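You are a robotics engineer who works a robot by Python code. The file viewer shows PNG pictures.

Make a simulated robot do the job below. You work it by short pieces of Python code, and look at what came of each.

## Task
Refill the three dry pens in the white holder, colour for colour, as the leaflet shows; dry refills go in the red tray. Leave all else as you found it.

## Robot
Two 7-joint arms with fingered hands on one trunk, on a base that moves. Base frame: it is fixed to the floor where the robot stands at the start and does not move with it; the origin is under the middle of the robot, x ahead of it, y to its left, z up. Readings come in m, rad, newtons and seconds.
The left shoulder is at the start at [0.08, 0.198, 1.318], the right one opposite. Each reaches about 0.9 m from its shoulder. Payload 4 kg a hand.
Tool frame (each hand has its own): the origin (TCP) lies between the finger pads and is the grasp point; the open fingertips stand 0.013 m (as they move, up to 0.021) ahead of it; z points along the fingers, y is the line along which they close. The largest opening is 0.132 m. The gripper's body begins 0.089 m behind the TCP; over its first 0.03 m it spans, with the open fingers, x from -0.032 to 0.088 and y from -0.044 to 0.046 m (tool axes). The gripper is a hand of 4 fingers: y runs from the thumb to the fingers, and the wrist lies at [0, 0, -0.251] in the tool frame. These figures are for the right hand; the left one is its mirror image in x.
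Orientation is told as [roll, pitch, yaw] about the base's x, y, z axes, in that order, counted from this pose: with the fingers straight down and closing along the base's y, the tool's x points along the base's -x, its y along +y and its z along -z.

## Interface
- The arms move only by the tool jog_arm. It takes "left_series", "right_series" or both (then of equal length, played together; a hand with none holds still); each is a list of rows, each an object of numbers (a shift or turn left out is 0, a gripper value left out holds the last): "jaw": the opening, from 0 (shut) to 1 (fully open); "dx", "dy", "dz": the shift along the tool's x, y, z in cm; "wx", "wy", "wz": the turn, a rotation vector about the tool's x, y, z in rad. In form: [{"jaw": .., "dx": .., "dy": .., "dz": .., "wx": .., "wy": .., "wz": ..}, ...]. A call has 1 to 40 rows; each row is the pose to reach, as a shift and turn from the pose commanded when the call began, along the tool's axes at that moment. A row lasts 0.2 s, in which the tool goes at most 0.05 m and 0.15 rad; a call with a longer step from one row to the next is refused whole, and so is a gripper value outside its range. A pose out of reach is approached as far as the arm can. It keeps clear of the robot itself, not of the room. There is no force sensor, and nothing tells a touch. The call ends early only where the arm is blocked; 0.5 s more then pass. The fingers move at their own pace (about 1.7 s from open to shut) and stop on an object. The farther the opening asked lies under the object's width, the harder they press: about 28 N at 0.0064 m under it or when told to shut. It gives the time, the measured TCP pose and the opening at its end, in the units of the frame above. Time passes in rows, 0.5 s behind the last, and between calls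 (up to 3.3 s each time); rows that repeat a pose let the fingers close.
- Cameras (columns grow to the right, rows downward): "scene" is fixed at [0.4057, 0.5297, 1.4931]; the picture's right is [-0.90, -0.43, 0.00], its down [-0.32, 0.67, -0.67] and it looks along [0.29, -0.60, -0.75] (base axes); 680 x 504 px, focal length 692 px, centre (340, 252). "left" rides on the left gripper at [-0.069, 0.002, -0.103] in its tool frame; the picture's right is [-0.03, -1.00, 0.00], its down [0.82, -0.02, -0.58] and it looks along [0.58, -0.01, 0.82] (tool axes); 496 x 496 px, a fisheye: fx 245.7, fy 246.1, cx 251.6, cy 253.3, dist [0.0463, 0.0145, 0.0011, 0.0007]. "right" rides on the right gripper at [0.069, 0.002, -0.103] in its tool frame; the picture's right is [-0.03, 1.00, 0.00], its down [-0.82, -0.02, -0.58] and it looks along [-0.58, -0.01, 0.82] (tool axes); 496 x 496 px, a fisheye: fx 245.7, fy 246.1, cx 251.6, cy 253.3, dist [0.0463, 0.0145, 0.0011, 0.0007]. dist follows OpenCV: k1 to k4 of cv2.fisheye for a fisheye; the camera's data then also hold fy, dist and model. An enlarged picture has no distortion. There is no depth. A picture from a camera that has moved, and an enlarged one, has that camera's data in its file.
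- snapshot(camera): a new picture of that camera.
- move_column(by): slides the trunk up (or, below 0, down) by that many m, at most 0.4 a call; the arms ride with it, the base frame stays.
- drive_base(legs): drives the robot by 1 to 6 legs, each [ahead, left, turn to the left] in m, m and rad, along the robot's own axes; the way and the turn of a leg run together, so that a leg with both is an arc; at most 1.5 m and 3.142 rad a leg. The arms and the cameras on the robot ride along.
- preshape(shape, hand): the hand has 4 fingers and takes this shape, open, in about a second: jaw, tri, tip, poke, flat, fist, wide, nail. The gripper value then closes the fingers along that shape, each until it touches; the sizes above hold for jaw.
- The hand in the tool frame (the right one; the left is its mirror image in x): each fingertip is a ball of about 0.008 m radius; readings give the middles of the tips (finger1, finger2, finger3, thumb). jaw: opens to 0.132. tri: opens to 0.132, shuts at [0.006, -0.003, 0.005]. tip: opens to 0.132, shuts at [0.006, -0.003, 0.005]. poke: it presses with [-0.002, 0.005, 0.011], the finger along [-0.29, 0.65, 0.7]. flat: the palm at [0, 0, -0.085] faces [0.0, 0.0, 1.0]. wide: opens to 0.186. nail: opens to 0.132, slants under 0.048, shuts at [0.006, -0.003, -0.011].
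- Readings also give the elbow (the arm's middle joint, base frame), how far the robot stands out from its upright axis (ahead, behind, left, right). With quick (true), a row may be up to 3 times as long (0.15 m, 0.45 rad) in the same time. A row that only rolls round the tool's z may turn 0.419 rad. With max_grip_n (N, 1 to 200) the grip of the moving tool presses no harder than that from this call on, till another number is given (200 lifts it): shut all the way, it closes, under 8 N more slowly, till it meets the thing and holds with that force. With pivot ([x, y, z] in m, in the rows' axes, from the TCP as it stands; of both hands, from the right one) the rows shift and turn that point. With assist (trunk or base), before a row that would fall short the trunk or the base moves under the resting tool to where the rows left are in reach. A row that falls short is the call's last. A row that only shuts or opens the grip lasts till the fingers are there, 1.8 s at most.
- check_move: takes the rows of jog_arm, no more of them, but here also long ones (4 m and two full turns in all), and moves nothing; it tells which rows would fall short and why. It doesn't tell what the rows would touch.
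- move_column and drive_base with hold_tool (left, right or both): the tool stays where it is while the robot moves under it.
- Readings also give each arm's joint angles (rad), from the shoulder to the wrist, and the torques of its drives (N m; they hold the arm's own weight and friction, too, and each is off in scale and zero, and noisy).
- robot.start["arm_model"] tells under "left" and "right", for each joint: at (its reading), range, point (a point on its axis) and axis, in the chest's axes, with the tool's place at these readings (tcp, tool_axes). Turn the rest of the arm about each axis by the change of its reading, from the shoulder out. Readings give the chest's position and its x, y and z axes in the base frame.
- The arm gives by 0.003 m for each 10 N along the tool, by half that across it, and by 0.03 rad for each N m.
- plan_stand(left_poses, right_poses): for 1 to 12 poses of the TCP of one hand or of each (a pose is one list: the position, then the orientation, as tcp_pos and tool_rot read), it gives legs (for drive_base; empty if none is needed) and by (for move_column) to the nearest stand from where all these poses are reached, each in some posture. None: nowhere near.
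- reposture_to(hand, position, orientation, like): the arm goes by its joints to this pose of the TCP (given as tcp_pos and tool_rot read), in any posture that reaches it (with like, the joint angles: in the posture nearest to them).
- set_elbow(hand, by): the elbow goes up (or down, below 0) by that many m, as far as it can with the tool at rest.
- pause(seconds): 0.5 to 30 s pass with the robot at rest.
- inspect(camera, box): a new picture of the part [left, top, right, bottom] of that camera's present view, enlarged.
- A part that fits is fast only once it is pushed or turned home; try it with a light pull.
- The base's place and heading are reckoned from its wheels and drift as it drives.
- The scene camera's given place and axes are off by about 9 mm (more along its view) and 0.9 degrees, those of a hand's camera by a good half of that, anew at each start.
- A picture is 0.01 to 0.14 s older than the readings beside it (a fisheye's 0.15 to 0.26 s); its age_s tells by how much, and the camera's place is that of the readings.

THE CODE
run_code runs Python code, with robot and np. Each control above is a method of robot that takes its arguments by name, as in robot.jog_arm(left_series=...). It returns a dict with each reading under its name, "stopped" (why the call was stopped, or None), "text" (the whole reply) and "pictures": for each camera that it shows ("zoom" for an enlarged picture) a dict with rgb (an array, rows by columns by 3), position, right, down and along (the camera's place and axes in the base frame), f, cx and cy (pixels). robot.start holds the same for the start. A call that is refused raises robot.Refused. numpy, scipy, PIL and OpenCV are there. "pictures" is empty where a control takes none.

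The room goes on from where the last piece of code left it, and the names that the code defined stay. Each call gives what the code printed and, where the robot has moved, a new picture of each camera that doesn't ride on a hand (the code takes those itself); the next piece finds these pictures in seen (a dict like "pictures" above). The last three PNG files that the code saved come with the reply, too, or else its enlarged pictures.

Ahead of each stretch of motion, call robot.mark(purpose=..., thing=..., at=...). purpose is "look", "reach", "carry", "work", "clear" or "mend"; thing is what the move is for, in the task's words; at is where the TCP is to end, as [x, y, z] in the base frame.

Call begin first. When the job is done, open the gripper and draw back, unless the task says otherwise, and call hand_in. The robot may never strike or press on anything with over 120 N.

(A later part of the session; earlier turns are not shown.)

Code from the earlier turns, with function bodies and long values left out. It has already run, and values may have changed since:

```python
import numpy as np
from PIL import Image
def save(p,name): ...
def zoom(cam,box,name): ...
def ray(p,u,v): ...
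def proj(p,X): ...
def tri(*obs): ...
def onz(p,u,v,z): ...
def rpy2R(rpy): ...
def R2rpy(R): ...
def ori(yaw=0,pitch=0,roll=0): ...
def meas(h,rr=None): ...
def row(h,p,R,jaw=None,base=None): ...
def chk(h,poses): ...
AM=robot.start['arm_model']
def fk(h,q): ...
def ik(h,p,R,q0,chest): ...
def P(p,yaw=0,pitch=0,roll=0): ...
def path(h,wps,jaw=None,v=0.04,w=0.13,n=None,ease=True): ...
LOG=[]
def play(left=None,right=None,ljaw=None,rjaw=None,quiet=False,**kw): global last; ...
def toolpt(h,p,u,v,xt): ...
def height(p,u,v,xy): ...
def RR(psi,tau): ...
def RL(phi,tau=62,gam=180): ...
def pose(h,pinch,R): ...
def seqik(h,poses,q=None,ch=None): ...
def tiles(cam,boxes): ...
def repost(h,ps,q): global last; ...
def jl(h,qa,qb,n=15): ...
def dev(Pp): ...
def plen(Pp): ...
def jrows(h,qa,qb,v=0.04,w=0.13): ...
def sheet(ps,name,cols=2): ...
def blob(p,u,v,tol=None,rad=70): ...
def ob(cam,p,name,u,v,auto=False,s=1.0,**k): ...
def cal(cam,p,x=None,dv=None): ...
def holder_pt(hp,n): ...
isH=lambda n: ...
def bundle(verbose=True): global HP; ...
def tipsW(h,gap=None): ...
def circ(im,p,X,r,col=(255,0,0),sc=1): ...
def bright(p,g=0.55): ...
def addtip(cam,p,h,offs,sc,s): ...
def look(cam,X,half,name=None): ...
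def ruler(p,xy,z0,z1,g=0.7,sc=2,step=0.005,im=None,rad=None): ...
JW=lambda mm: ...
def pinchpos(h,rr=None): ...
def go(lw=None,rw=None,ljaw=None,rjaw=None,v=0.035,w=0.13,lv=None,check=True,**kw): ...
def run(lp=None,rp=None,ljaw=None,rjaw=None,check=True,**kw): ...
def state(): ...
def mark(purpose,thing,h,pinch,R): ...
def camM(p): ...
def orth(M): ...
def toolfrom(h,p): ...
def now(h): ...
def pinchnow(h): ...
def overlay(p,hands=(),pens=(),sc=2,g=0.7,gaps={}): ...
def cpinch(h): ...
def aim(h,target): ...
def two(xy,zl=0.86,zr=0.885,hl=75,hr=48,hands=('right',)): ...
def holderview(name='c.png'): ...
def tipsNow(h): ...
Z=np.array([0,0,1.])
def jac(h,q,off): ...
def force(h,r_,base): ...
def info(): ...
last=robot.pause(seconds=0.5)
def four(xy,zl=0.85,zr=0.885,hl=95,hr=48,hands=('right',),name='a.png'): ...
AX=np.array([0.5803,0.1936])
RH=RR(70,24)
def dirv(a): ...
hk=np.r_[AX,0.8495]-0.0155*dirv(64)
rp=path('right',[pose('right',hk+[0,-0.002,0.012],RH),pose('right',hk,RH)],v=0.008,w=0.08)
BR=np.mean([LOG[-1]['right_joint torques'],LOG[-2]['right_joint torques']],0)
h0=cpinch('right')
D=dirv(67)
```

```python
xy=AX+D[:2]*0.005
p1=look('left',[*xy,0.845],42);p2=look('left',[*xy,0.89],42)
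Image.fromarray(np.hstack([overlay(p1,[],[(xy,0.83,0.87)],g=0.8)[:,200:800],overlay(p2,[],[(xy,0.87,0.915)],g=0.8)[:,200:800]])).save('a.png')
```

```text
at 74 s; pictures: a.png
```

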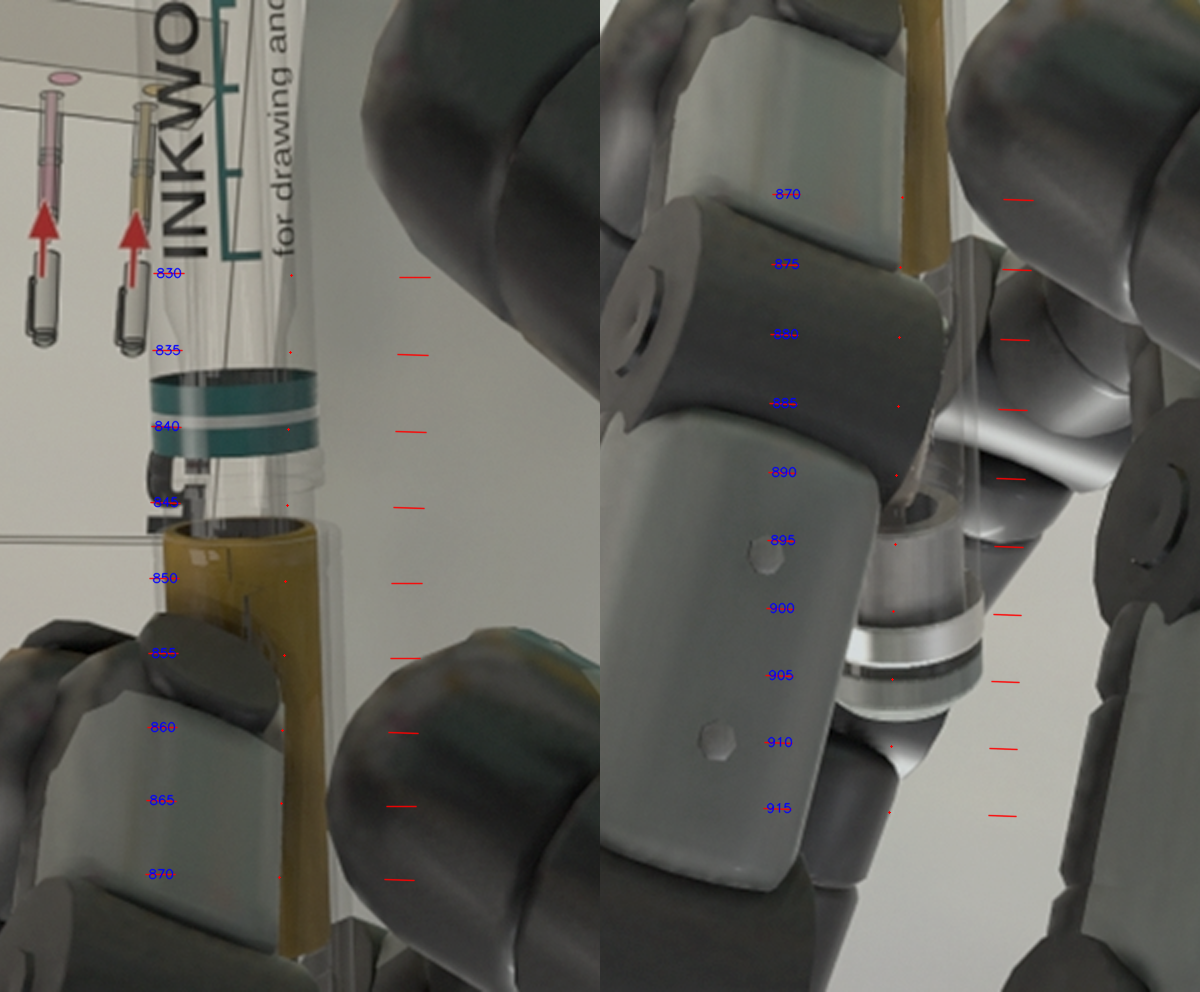

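```python
rt=np.r_[AX,0.888]
mark('reach','orange pen cap','right',rt,RH)
rp=[pose('right',h0+D*a+Z*b,RH) for a,b in((0.010,0.017),(0.002,0.016),(-0.002,0.016),(-0.002,0.017),(-0.002,0.022))]+path('right',[])
a0=h0-D*0.002+Z*0.022
rp+=[pose('right',a0+(rt-a0)*t,RH) for t in(0.4,0.8,1,1)]
run(None,rp,rjaw=[0,0]+[JW(22)]*5+[JW(17)]*2)
info()
pl,pr=four(AX,zl=0.87,hl=60,zr=0.89,hr=48)
```

```text
left t 76.2 pinch [0.5158 0.1967 0.8211] err [ 0.8 -1.3 -0.9] [-0.002  0.001  0.   ] gap 0.017 tips y [0.0169, 0.0168, -0.0168, -0.0171]
right t 76.2 pinch [0.5792 0.1957 0.8883] err [-1.1  2.1  0.3] [ 0.001 -0.004 -0.002] gap 0.016 tips y [0.0161, 0.0146, -0.0135, -0.0166]
tips [ 16.9   6.5  16.8   5.  -16.8   5.3 -17.1   5.4] [ 16.1   4.8  14.6   5.4 -13.5   5.2 -16.6   5. ]
F L [-5.   0.2  2. ] R [ 0.5  0.2 -0.1]
[0.5157 0.1983 0.8221] [0.5796 0.1957 0.8887]
at 76 s; pictures: scene, a.png
```

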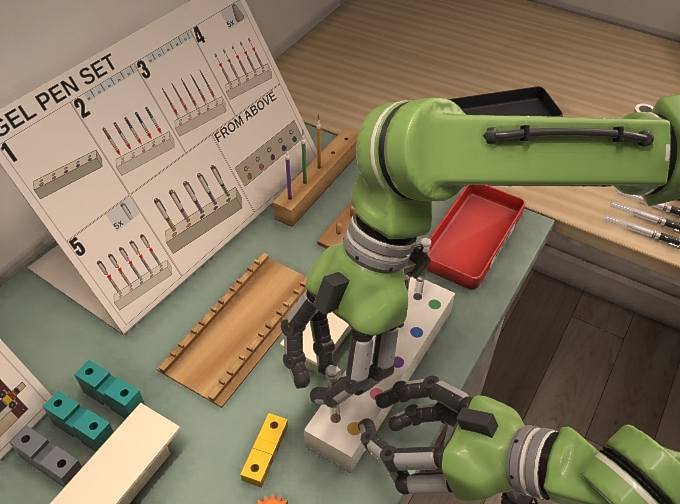

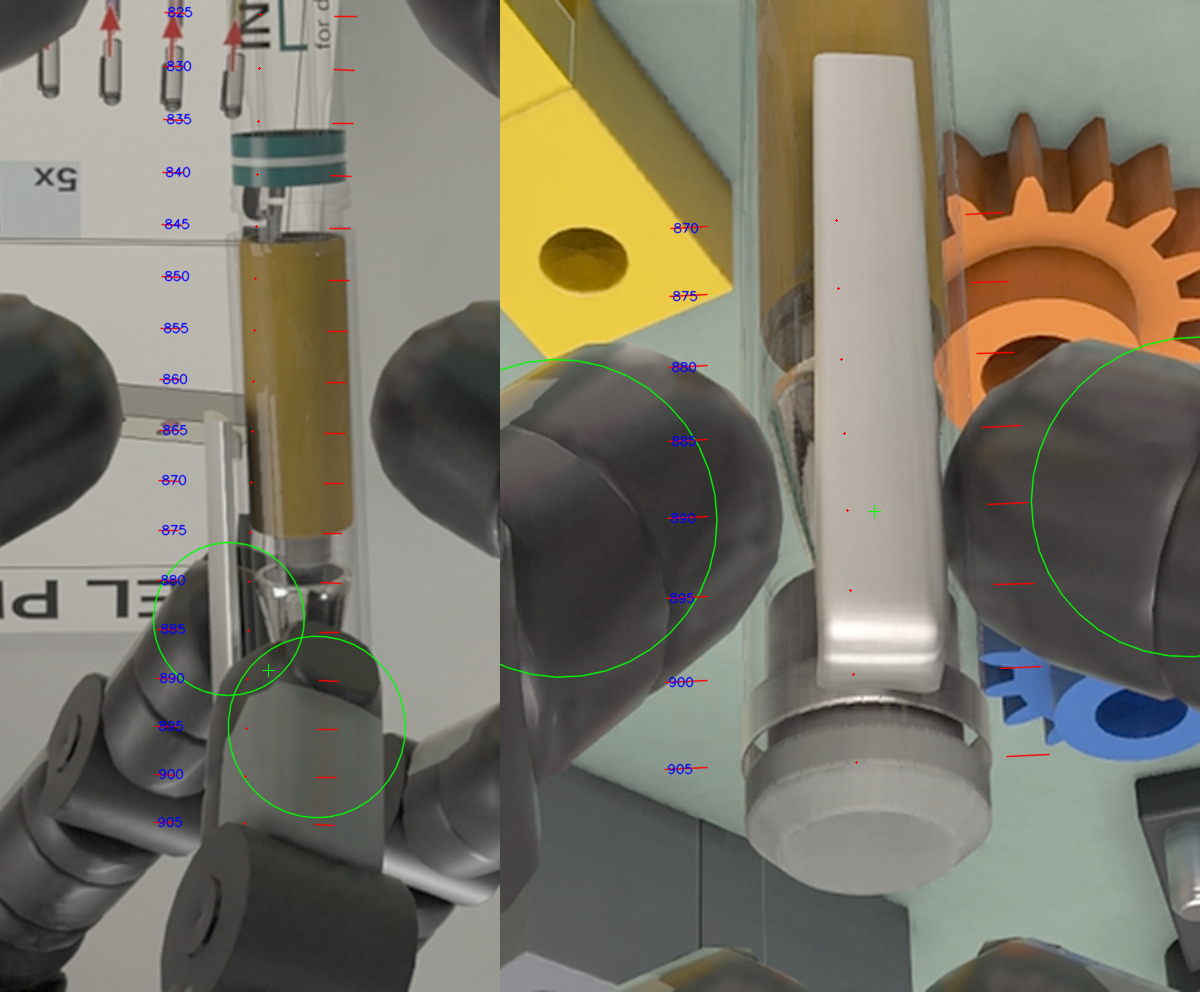

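```python
rt=aim('right',[AX[0],AX[1]+0.0005,0.889])
run(None,[pose('right',rt,RH)],rjaw=JW(17))
info()
pl,pr=four(AX,zl=0.87,hl=60,zr=0.89,hr=48)
```

```text
left t 76.7 pinch [0.5159 0.1968 0.8211] err [ 0.9 -1.2 -0.9] [-0.002  0.001  0.   ] gap 0.017 tips y [0.0169, 0.0168, -0.0168, -0.0171]
right t 76.7 pinch [0.5802 0.1923 0.8885] err [-0.9  0.3  0.2] [ 0.001 -0.002 -0.002] gap 0.0172 tips y [0.0172, 0.0159, -0.0156, -0.0166]
tips [ 16.9   6.5  16.8   5.  -16.8   5.3 -17.1   5.4] [ 17.2   6.7  15.9   5.5 -15.6   4.8 -16.6   5. ]
F L [-6.2 -0.   2.7] R [ 0.  -0.2  0.6]
[0.5158 0.1984 0.8221] [0.5811 0.1938 0.8891]
at 77 s; pictures: scene, a.png
```

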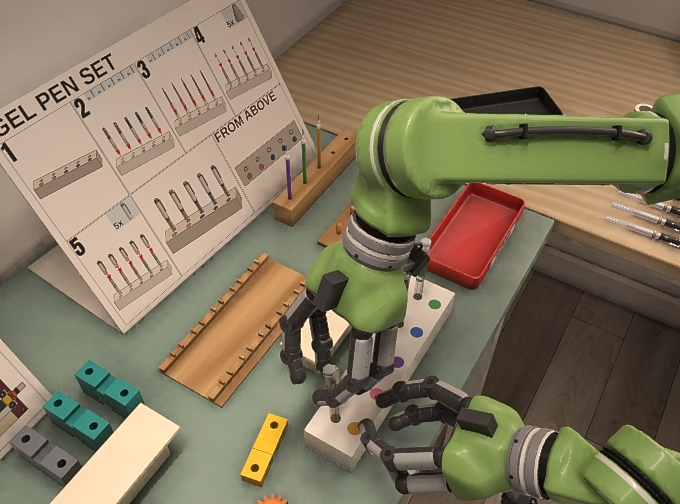

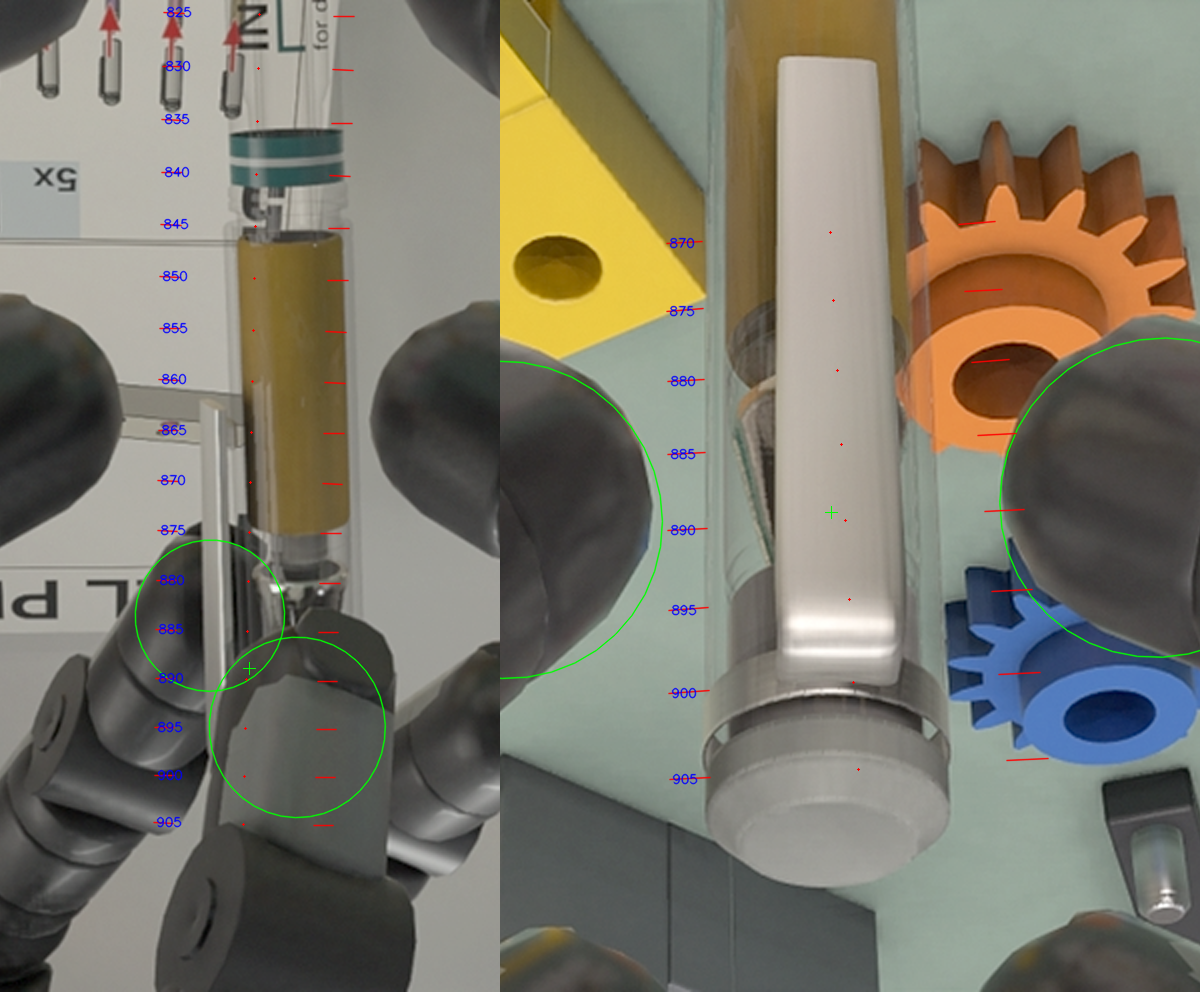

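```python
r0=cpinch('right')+[0.0018,0.0046,0]
mark('carry','orange pen cap','right',r0+[0,0,0.02],RH)
run(None,[pose('right',r0,RH)]*3+[pose('right',r0+d,RH) for d in([0,0,0.005],[0,0,0.012],[0,0,0.02])],rjaw=[JW(17),JW(17),0,0,0,0],max_grip_n=1.5)
info()
xy=pinchnow('right')[:2]
pl,pr=four(xy,zl=0.88,hl=70,zr=0.905,hr=55)
```

```text
left t 78.9 pinch [0.5158 0.1968 0.8211] err [ 0.8 -1.2 -0.9] [-0.002  0.001  0.   ] gap 0.017 tips y [0.0169, 0.0168, -0.0168, -0.0171]
right t 78.9 pinch [0.5826 0.1973 0.9092] err [-0.3  0.7  0.9] [ 0.001 -0.004 -0.002] gap 0.007 tips y [0.0146, 0.007, -0.0066, -0.0133]
tips [ 16.9   6.5  16.8   5.  -16.8   5.3 -17.1   5.4] [ 14.6   4.2   7.    5.1  -6.6   4.5 -13.3   4.7]
F L [-4.9  0.2  1.9] R [0.5 0.1 0.4]
[0.5158 0.1984 0.8221] [0.5834 0.1974 0.9096]
at 79 s; pictures: scene, a.png
```

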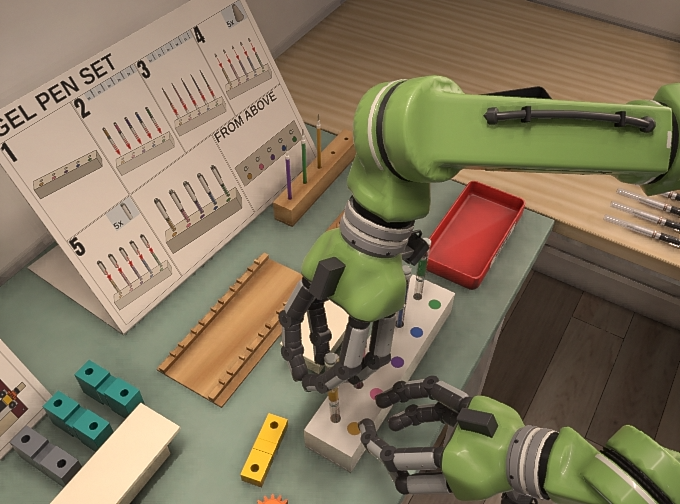

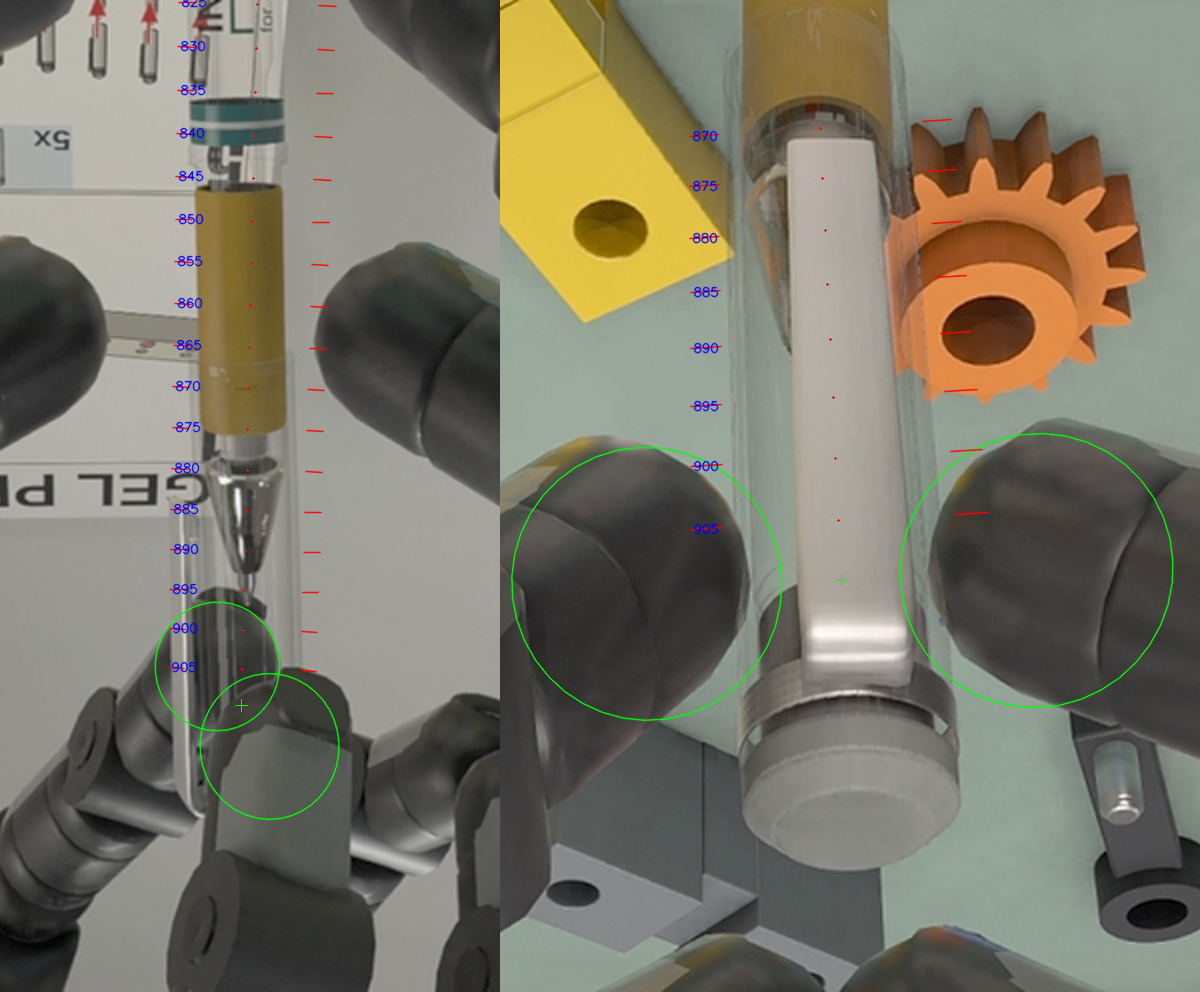

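```python
from PIL import Image
ps=[robot.snapshot(camera=c)['pictures'][c] for c in ['scene','left','right']]
Image.fromarray(ps[0]['rgb']).resize((1360,1008),Image.LANCZOS).save('s.png')
Image.fromarray(np.hstack([ps[1]['rgb'],ps[2]['rgb']])).resize((1984,992),Image.LANCZOS).save('h.png')
four(AX,zl=0.87,zr=0.895)
info()
```

```text
tips [ 16.9   6.5  16.8   5.  -16.8   5.3 -17.1   5.4] [ 14.6   4.2   7.    5.1  -6.6   4.5 -13.3   4.7]
F L [-4.9  0.2  1.9] R [0.5 0.1 0.4]
[0.5158 0.1984 0.8221] [0.5834 0.1974 0.9096]
at 79 s; pictures: s.png, h.png, a.png
```

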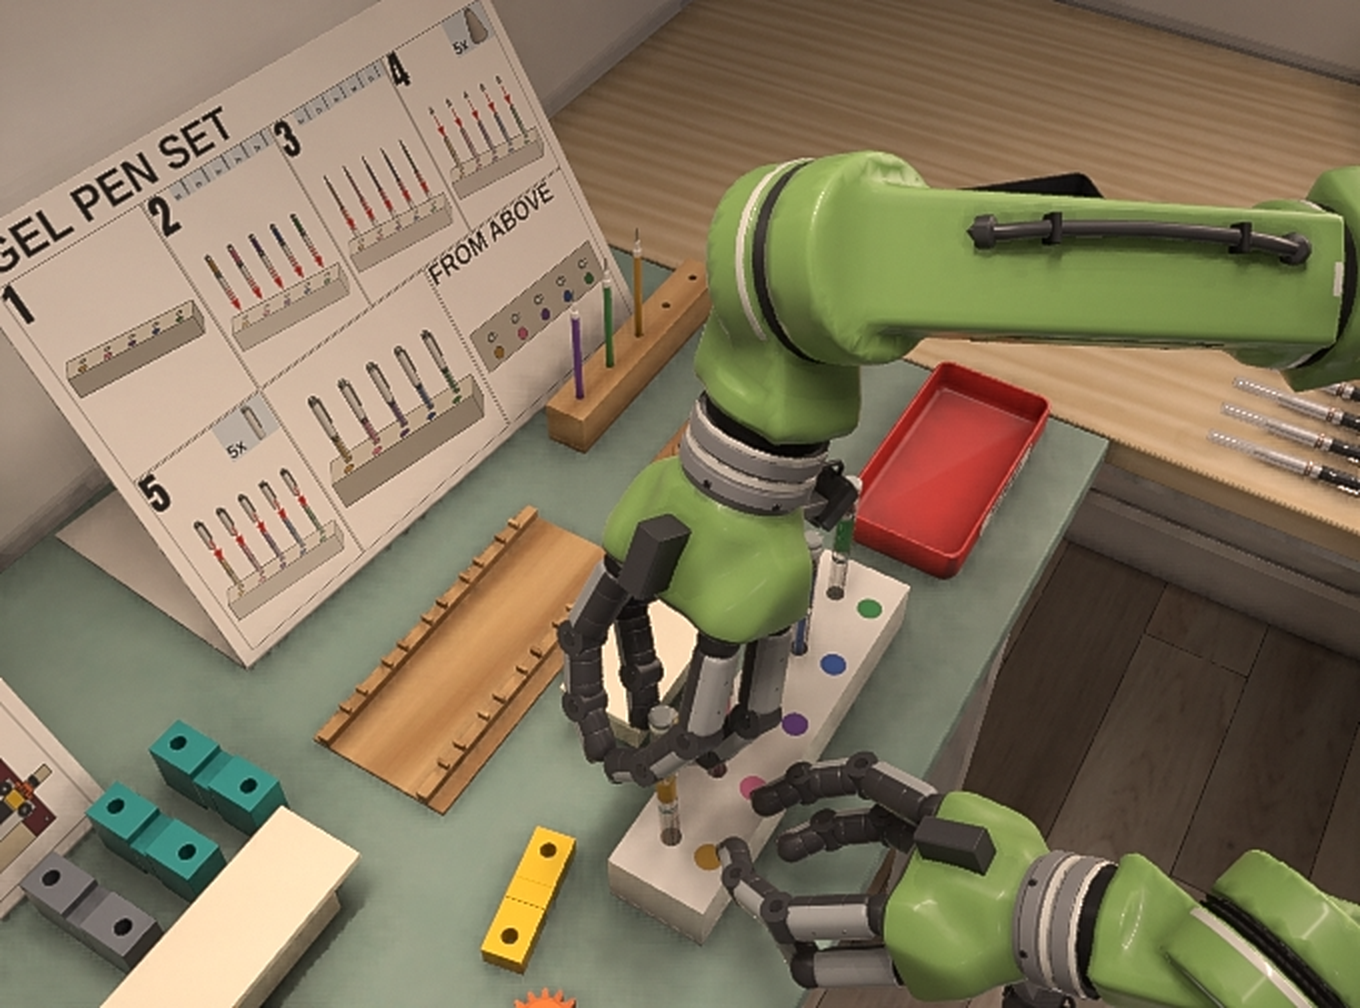

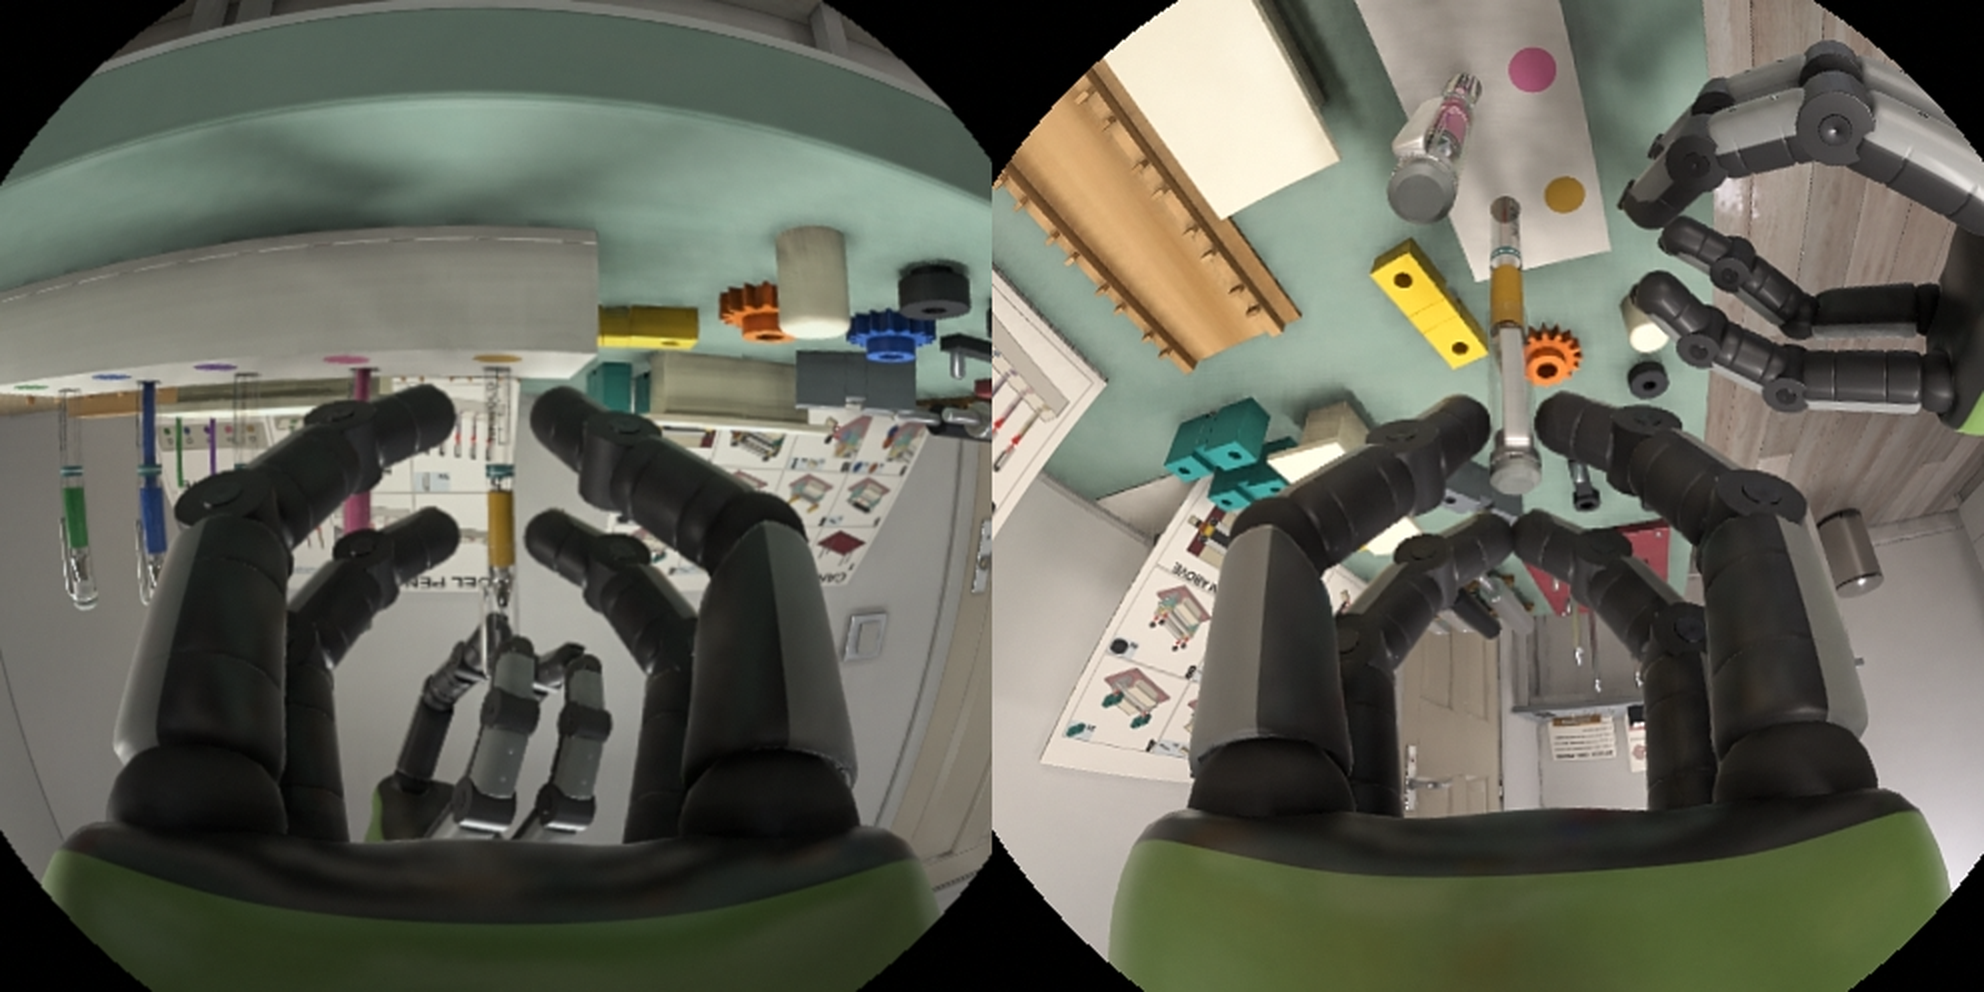

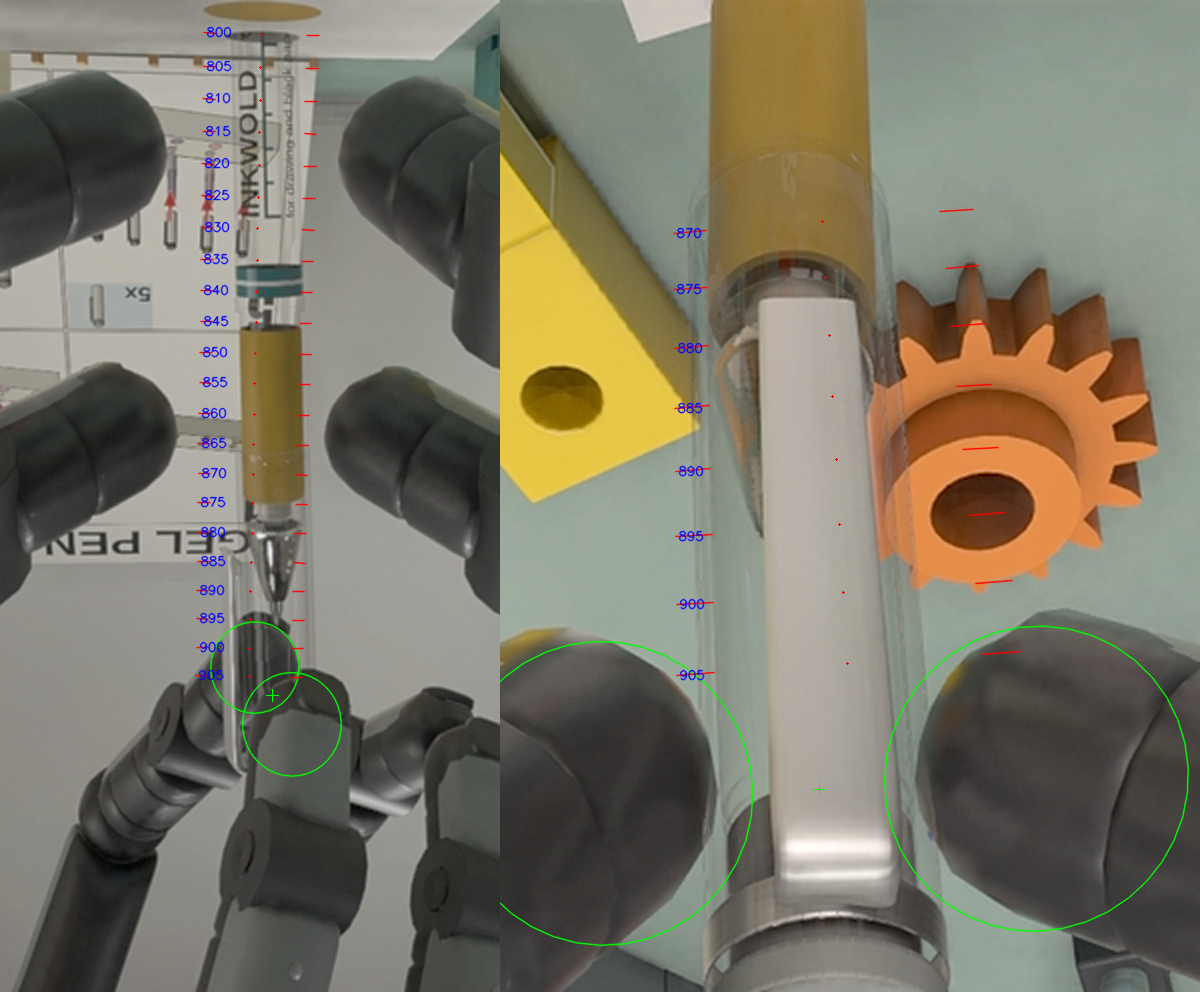

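```python
print(last['right_joint angles'],last.get('chest'), [k for k in last.keys()])
print(np.array(AM['right']['range']))
```

```text
[-0.585, 0.543, 0.651, 0.527, 0.745, -1.649, -1.717] None ['stopped', 'text', 'time', 'left_tcp_pos', 'left_tool_rot', 'left_finger_gap', 'left_shape', 'left_fingertips', 'left_joint angles', 'left_joint torques', 'left_elbow', 'right_tcp_pos', 'right_tool_rot', 'right_finger_gap', 'right_shape', 'right_fingertips', 'right_joint angles', 'right_joint torques', 'right_elbow', "right joints allow a turn about the tool's z of", 'trunk travel left (down, up)', 'robot x, y, heading', 'stands out', 'chest position', 'chest axes', 'pictures']
[[-1.8675  1.8675]
 [-1.1519  2.1642]
 [-0.4538  1.6581]
 [ 0.0349  2.5656]
 [-2.8623  2.8623]
 [-2.8623  2.8623]
 [-3.002   3.002 ]]
at 79 s; pictures: none, as the robot has not moved
```

```python
chest=np.array(last['chest position']);print(chest,last['chest axes'])
q0=np.array(last['right_joint angles'])
def reach(pinch,R,q=q0,h='right'):
    p,R=pose(h,pinch,R)
    q,e=ik(h,p,R,q,chest)
    return q,e
for name,P in [('P0',(0.717,-0.09,0.81)),('P0hi',(0.717,-0.09,0.9)),('S0',(0.673,-0.087,0.775)),('Ro',(0.7925,-0.1775,0.875)),('Rohi',(0.7925,-0.1775,0.93)),('Rp',(0.7993,-0.0977,0.875)),('pen hi',(0.58,0.193,1.01))]:
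    for tau in (10,24,40):
        s=''
        for psi in (0,30,50,70,85):
            q,e=reach(P,RR(psi,tau))
            s+=f' psi{psi}:{e:.3f}'
        print(name,tau,s)
```

```text
[0.0019 0.0011 1.3131] [[1.0, 0.0, -0.0017], [0.0, 1.0, -0.001], [0.0017, 0.001, 1.0]]
P0 10  psi0:0.086 psi30:0.091 psi50:0.109 psi70:0.135 psi85:0.158
P0 24  psi0:0.000 psi30:0.000 psi50:0.000 psi70:0.060 psi85:0.142
P0 40  psi0:0.000 psi30:0.000 psi50:0.000 psi70:0.039 psi85:0.178
P0hi 10  psi0:0.000 psi30:0.000 psi50:0.000 psi70:0.020 psi85:0.044
P0hi 24  psi0:0.000 psi30:0.000 psi50:0.000 psi70:0.000 psi85:0.020
P0hi 40  psi0:0.000 psi30:0.000 psi50:0.000 psi70:0.000 psi85:0.042
S0 10  psi0:0.000 psi30:0.000 psi50:0.001 psi70:0.029 psi85:0.053
S0 24  psi0:0.000 psi30:0.000 psi50:0.000 psi70:0.000 psi85:0.039
S0 40  psi0:0.000 psi30:0.000 psi50:0.000 psi70:0.000 psi85:0.086
Ro 10  psi0:0.269 psi30:0.280 psi50:0.300 psi70:0.326 psi85:0.348
Ro 24  psi0:0.037 psi30:0.088 psi50:0.171 psi70:0.272 psi85:0.352
Ro 40  psi0:0.000 psi30:0.000 psi50:0.076 psi70:0.261 psi85:0.398
Rohi 10  psi0:0.205 psi30:0.217 psi50:0.238 psi70:0.266 psi85:0.289
Rohi 24  psi0:0.000 psi30:0.022 psi50:0.105 psi70:0.209 psi85:0.291
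Rohi 40  psi0:0.000 psi30:0.000 psi50:0.000 psi70:0.188 psi85:0.329
Rp 10  psi0:0.330 psi30:0.336 psi50:0.352 psi70:0.375 psi85:0.395
Rp 24  psi0:0.104 psi30:0.131 psi50:0.202 psi70:0.297 psi85:0.375
Rp 40  psi0:0.000 psi30:0.000 psi50:0.078 psi70:0.258 psi85:0.395
pen hi 10  psi0:0.000 psi30:0.000 psi50:0.000 psi70:0.000 psi85:0.000
pen hi 24  psi0:0.000 psi30:0.000 psi50:0.000 psi70:0.000 psi85:0.000
pen hi 40  psi0:0.000 psi30:0.000 psi50:0.000 psi70:0.000 psi85:0.000
at 79 s; pictures: none, as the robot has not moved
```

```python
RP=RR(35,24)
P0=np.array([0.717,-0.090])
mark('carry','orange pen cap to a peg','right',[*P0,0.81],RP)
c=cpinch('right');print(c)
w=[(c+[0.0005,0.0005,0.015],RH),(c+[0.001,0.001,0.035],RH),(c+[0.003,0.001,0.058],RH),
   ([0.615,0.16,0.975],RR(65,24)),([0.69,0.0,0.93],RR(45,24)),([0.714,-0.08,0.875],RP),([*P0,0.846],RP)]
go(rw=w,v=0.04,rjaw=0)
p=look('right',[*P0,0.80],80)
im=overlay(p,['right'],[(P0,0.765,0.80)])
Image.fromarray(im).save('a.png')
info()
```

```text
[0.5828 0.1966 0.9083]
left t 82.8 pinch [0.5161 0.1962 0.8212] err [ 1.1 -1.8 -0.8] [-0.001  0.001 -0.001] gap 0.017 tips y [0.0169, 0.0168, -0.0168, -0.0171]
right t 82.8 pinch [ 0.7166 -0.0893  0.8468] err [-0.3  0.7  0.7] [-0.001  0.004 -0.001] gap 0.0065 tips y [0.0146, 0.007, -0.0066, -0.0123]
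tips [ 16.9   6.5  16.8   5.  -16.8   5.3 -17.1   5.4] [ 14.6   4.2   7.    5.1  -6.6   4.5 -12.3   4.6]
F L [-8.1  0.6  4.1] R [-0.1 -0.3  0.6]
[0.5156 0.1974 0.8225] [ 0.7169 -0.0906  0.8475]
at 83 s; pictures: scene, a.png
```

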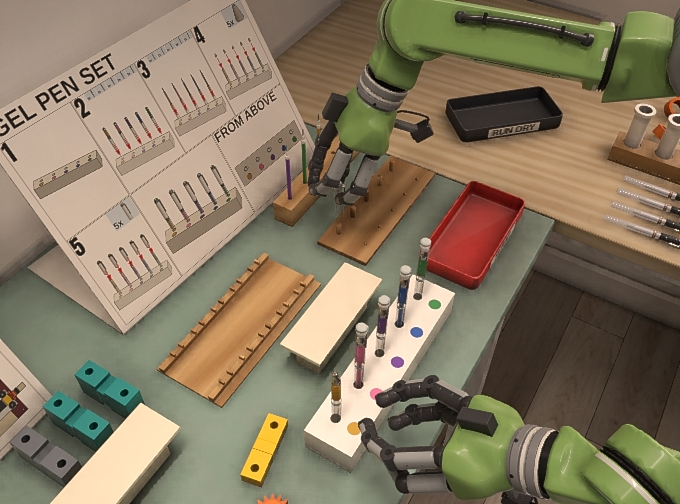

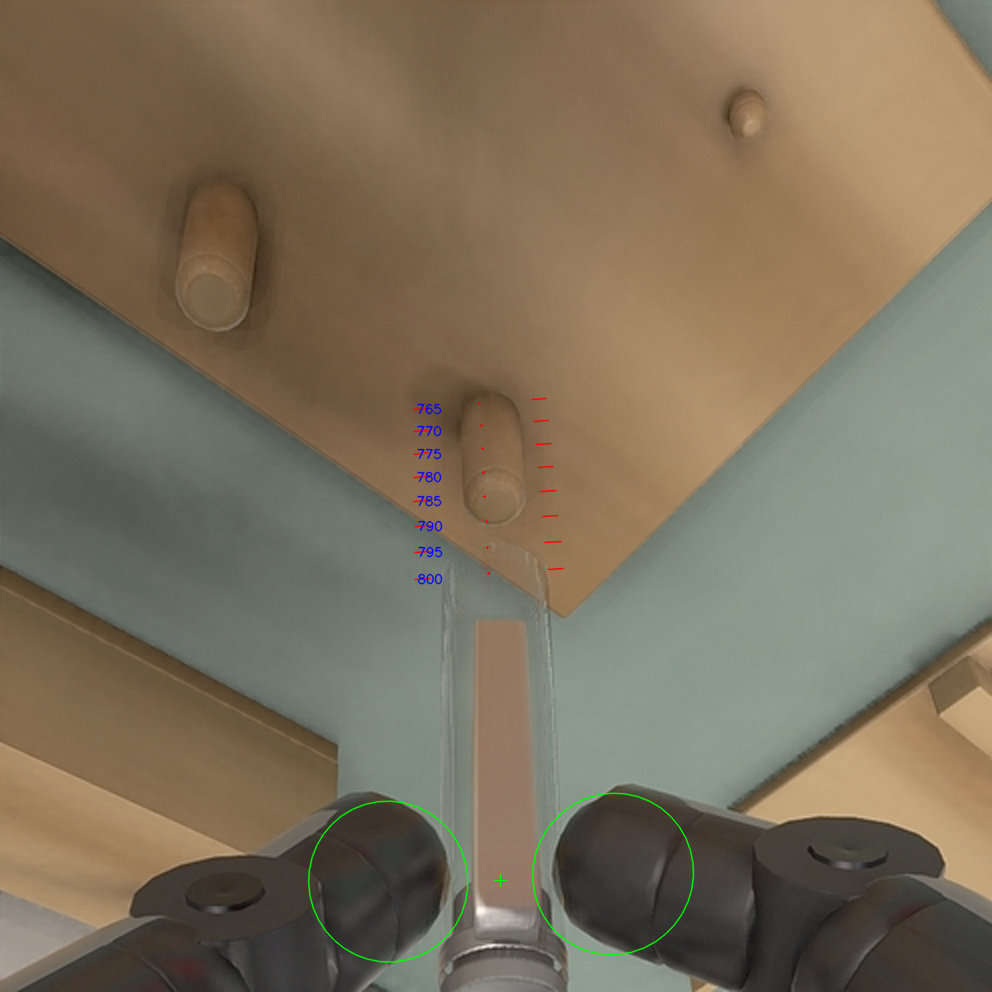

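```python
ps_=look('scene',[*P0,0.805],42)
pr_=look('right',[*P0,0.795],42)
a=overlay(ps_,[],[(P0,0.765,0.85)]);b=overlay(pr_,[],[])
Image.fromarray(a).save('a.png');Image.fromarray(b).save('b.png')
```

```text
at 83 s; pictures: a.png, b.png
```

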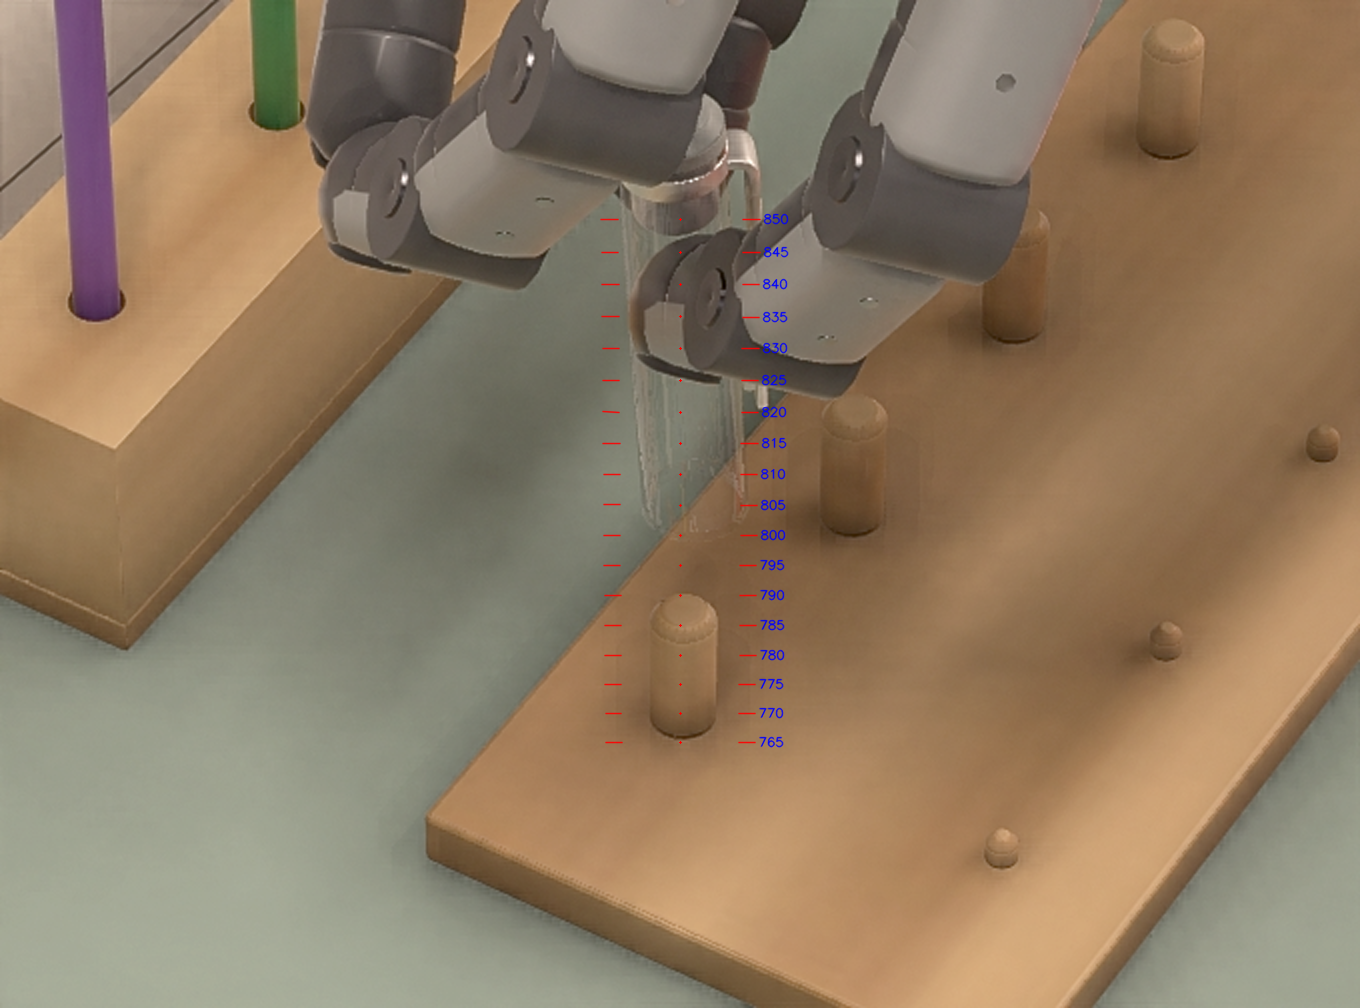

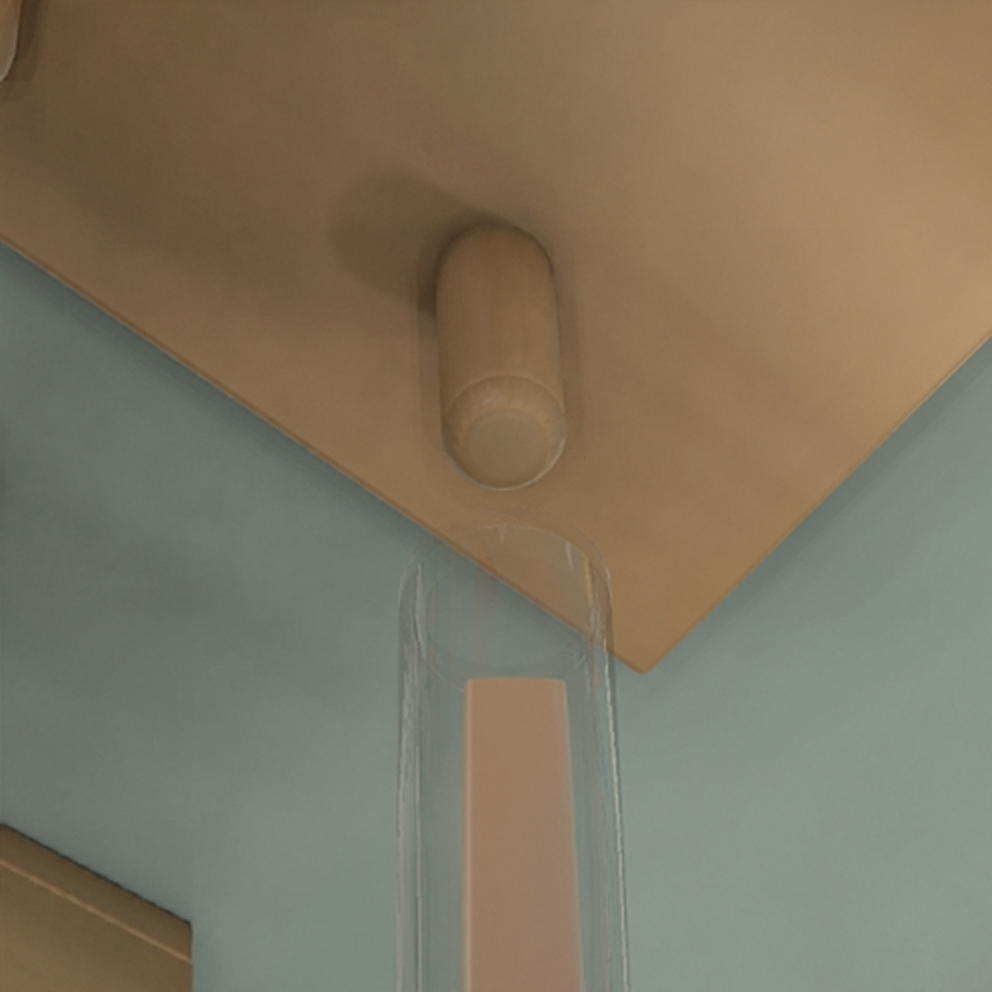

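```python
cs=cal('scene',ps_);cr=cal('right',pr_);cp=cal('right',p)
peg,e=tri((cs,684/2,607/2),(cr,504/2,447/2));print('peg top',peg,e)
mouth,e=tri((cs,696/2,508/2),(cr,505/2,606/2));print('mouth',mouth,e)
print('S0 top',tri((cs,1002/2,832/2),(cp,749/2,125/2)))
print('P1 top',tri((cs,855/2,410/2),(cp,211/2,296/2)))
for nm,u,v in[('S0',1002,853),('S1',1165,648),('S2',1322,450)]: print(nm,onz(cs,u/2,v/2,0.767))
print('P0 base',onz(cs,683/2,713/2,0.767))
pr=robot.snapshot(camera='right')['pictures']['right'];psn=robot.snapshot(camera='scene')['pictures']['scene']
Image.fromarray(pr['rgb']).resize((992,992),Image.LANCZOS).save('b.png')
pt=look('scene',[0.545,-0.17,0.78],65);Image.fromarray(overlay(pt)).save('a.png')
po=look('left',[*AX,0.88],30);Image.fromarray(overlay(po,[],[(AX,0.86,0.90)])).save('c.png')
```

```text
peg top [ 0.7159 -0.0896  0.7885] [0.0004, 0.0004]
mouth [ 0.7151 -0.0906  0.8046] [0.0001, 0.0001]
S0 top (array([ 0.6725, -0.086 ,  0.774 ]), [0.0002, 0.0002])
P1 top (array([ 0.7124, -0.1291,  0.7882]), [0.0006, 0.0006])
S0 [ 0.6739 -0.089   0.767 ]
S1 [ 0.6706 -0.1287  0.767 ]
S2 [ 0.6673 -0.1689  0.767 ]
P0 base [ 0.718  -0.0928  0.767 ]
at 83 s; pictures: b.png, a.png, c.png
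```

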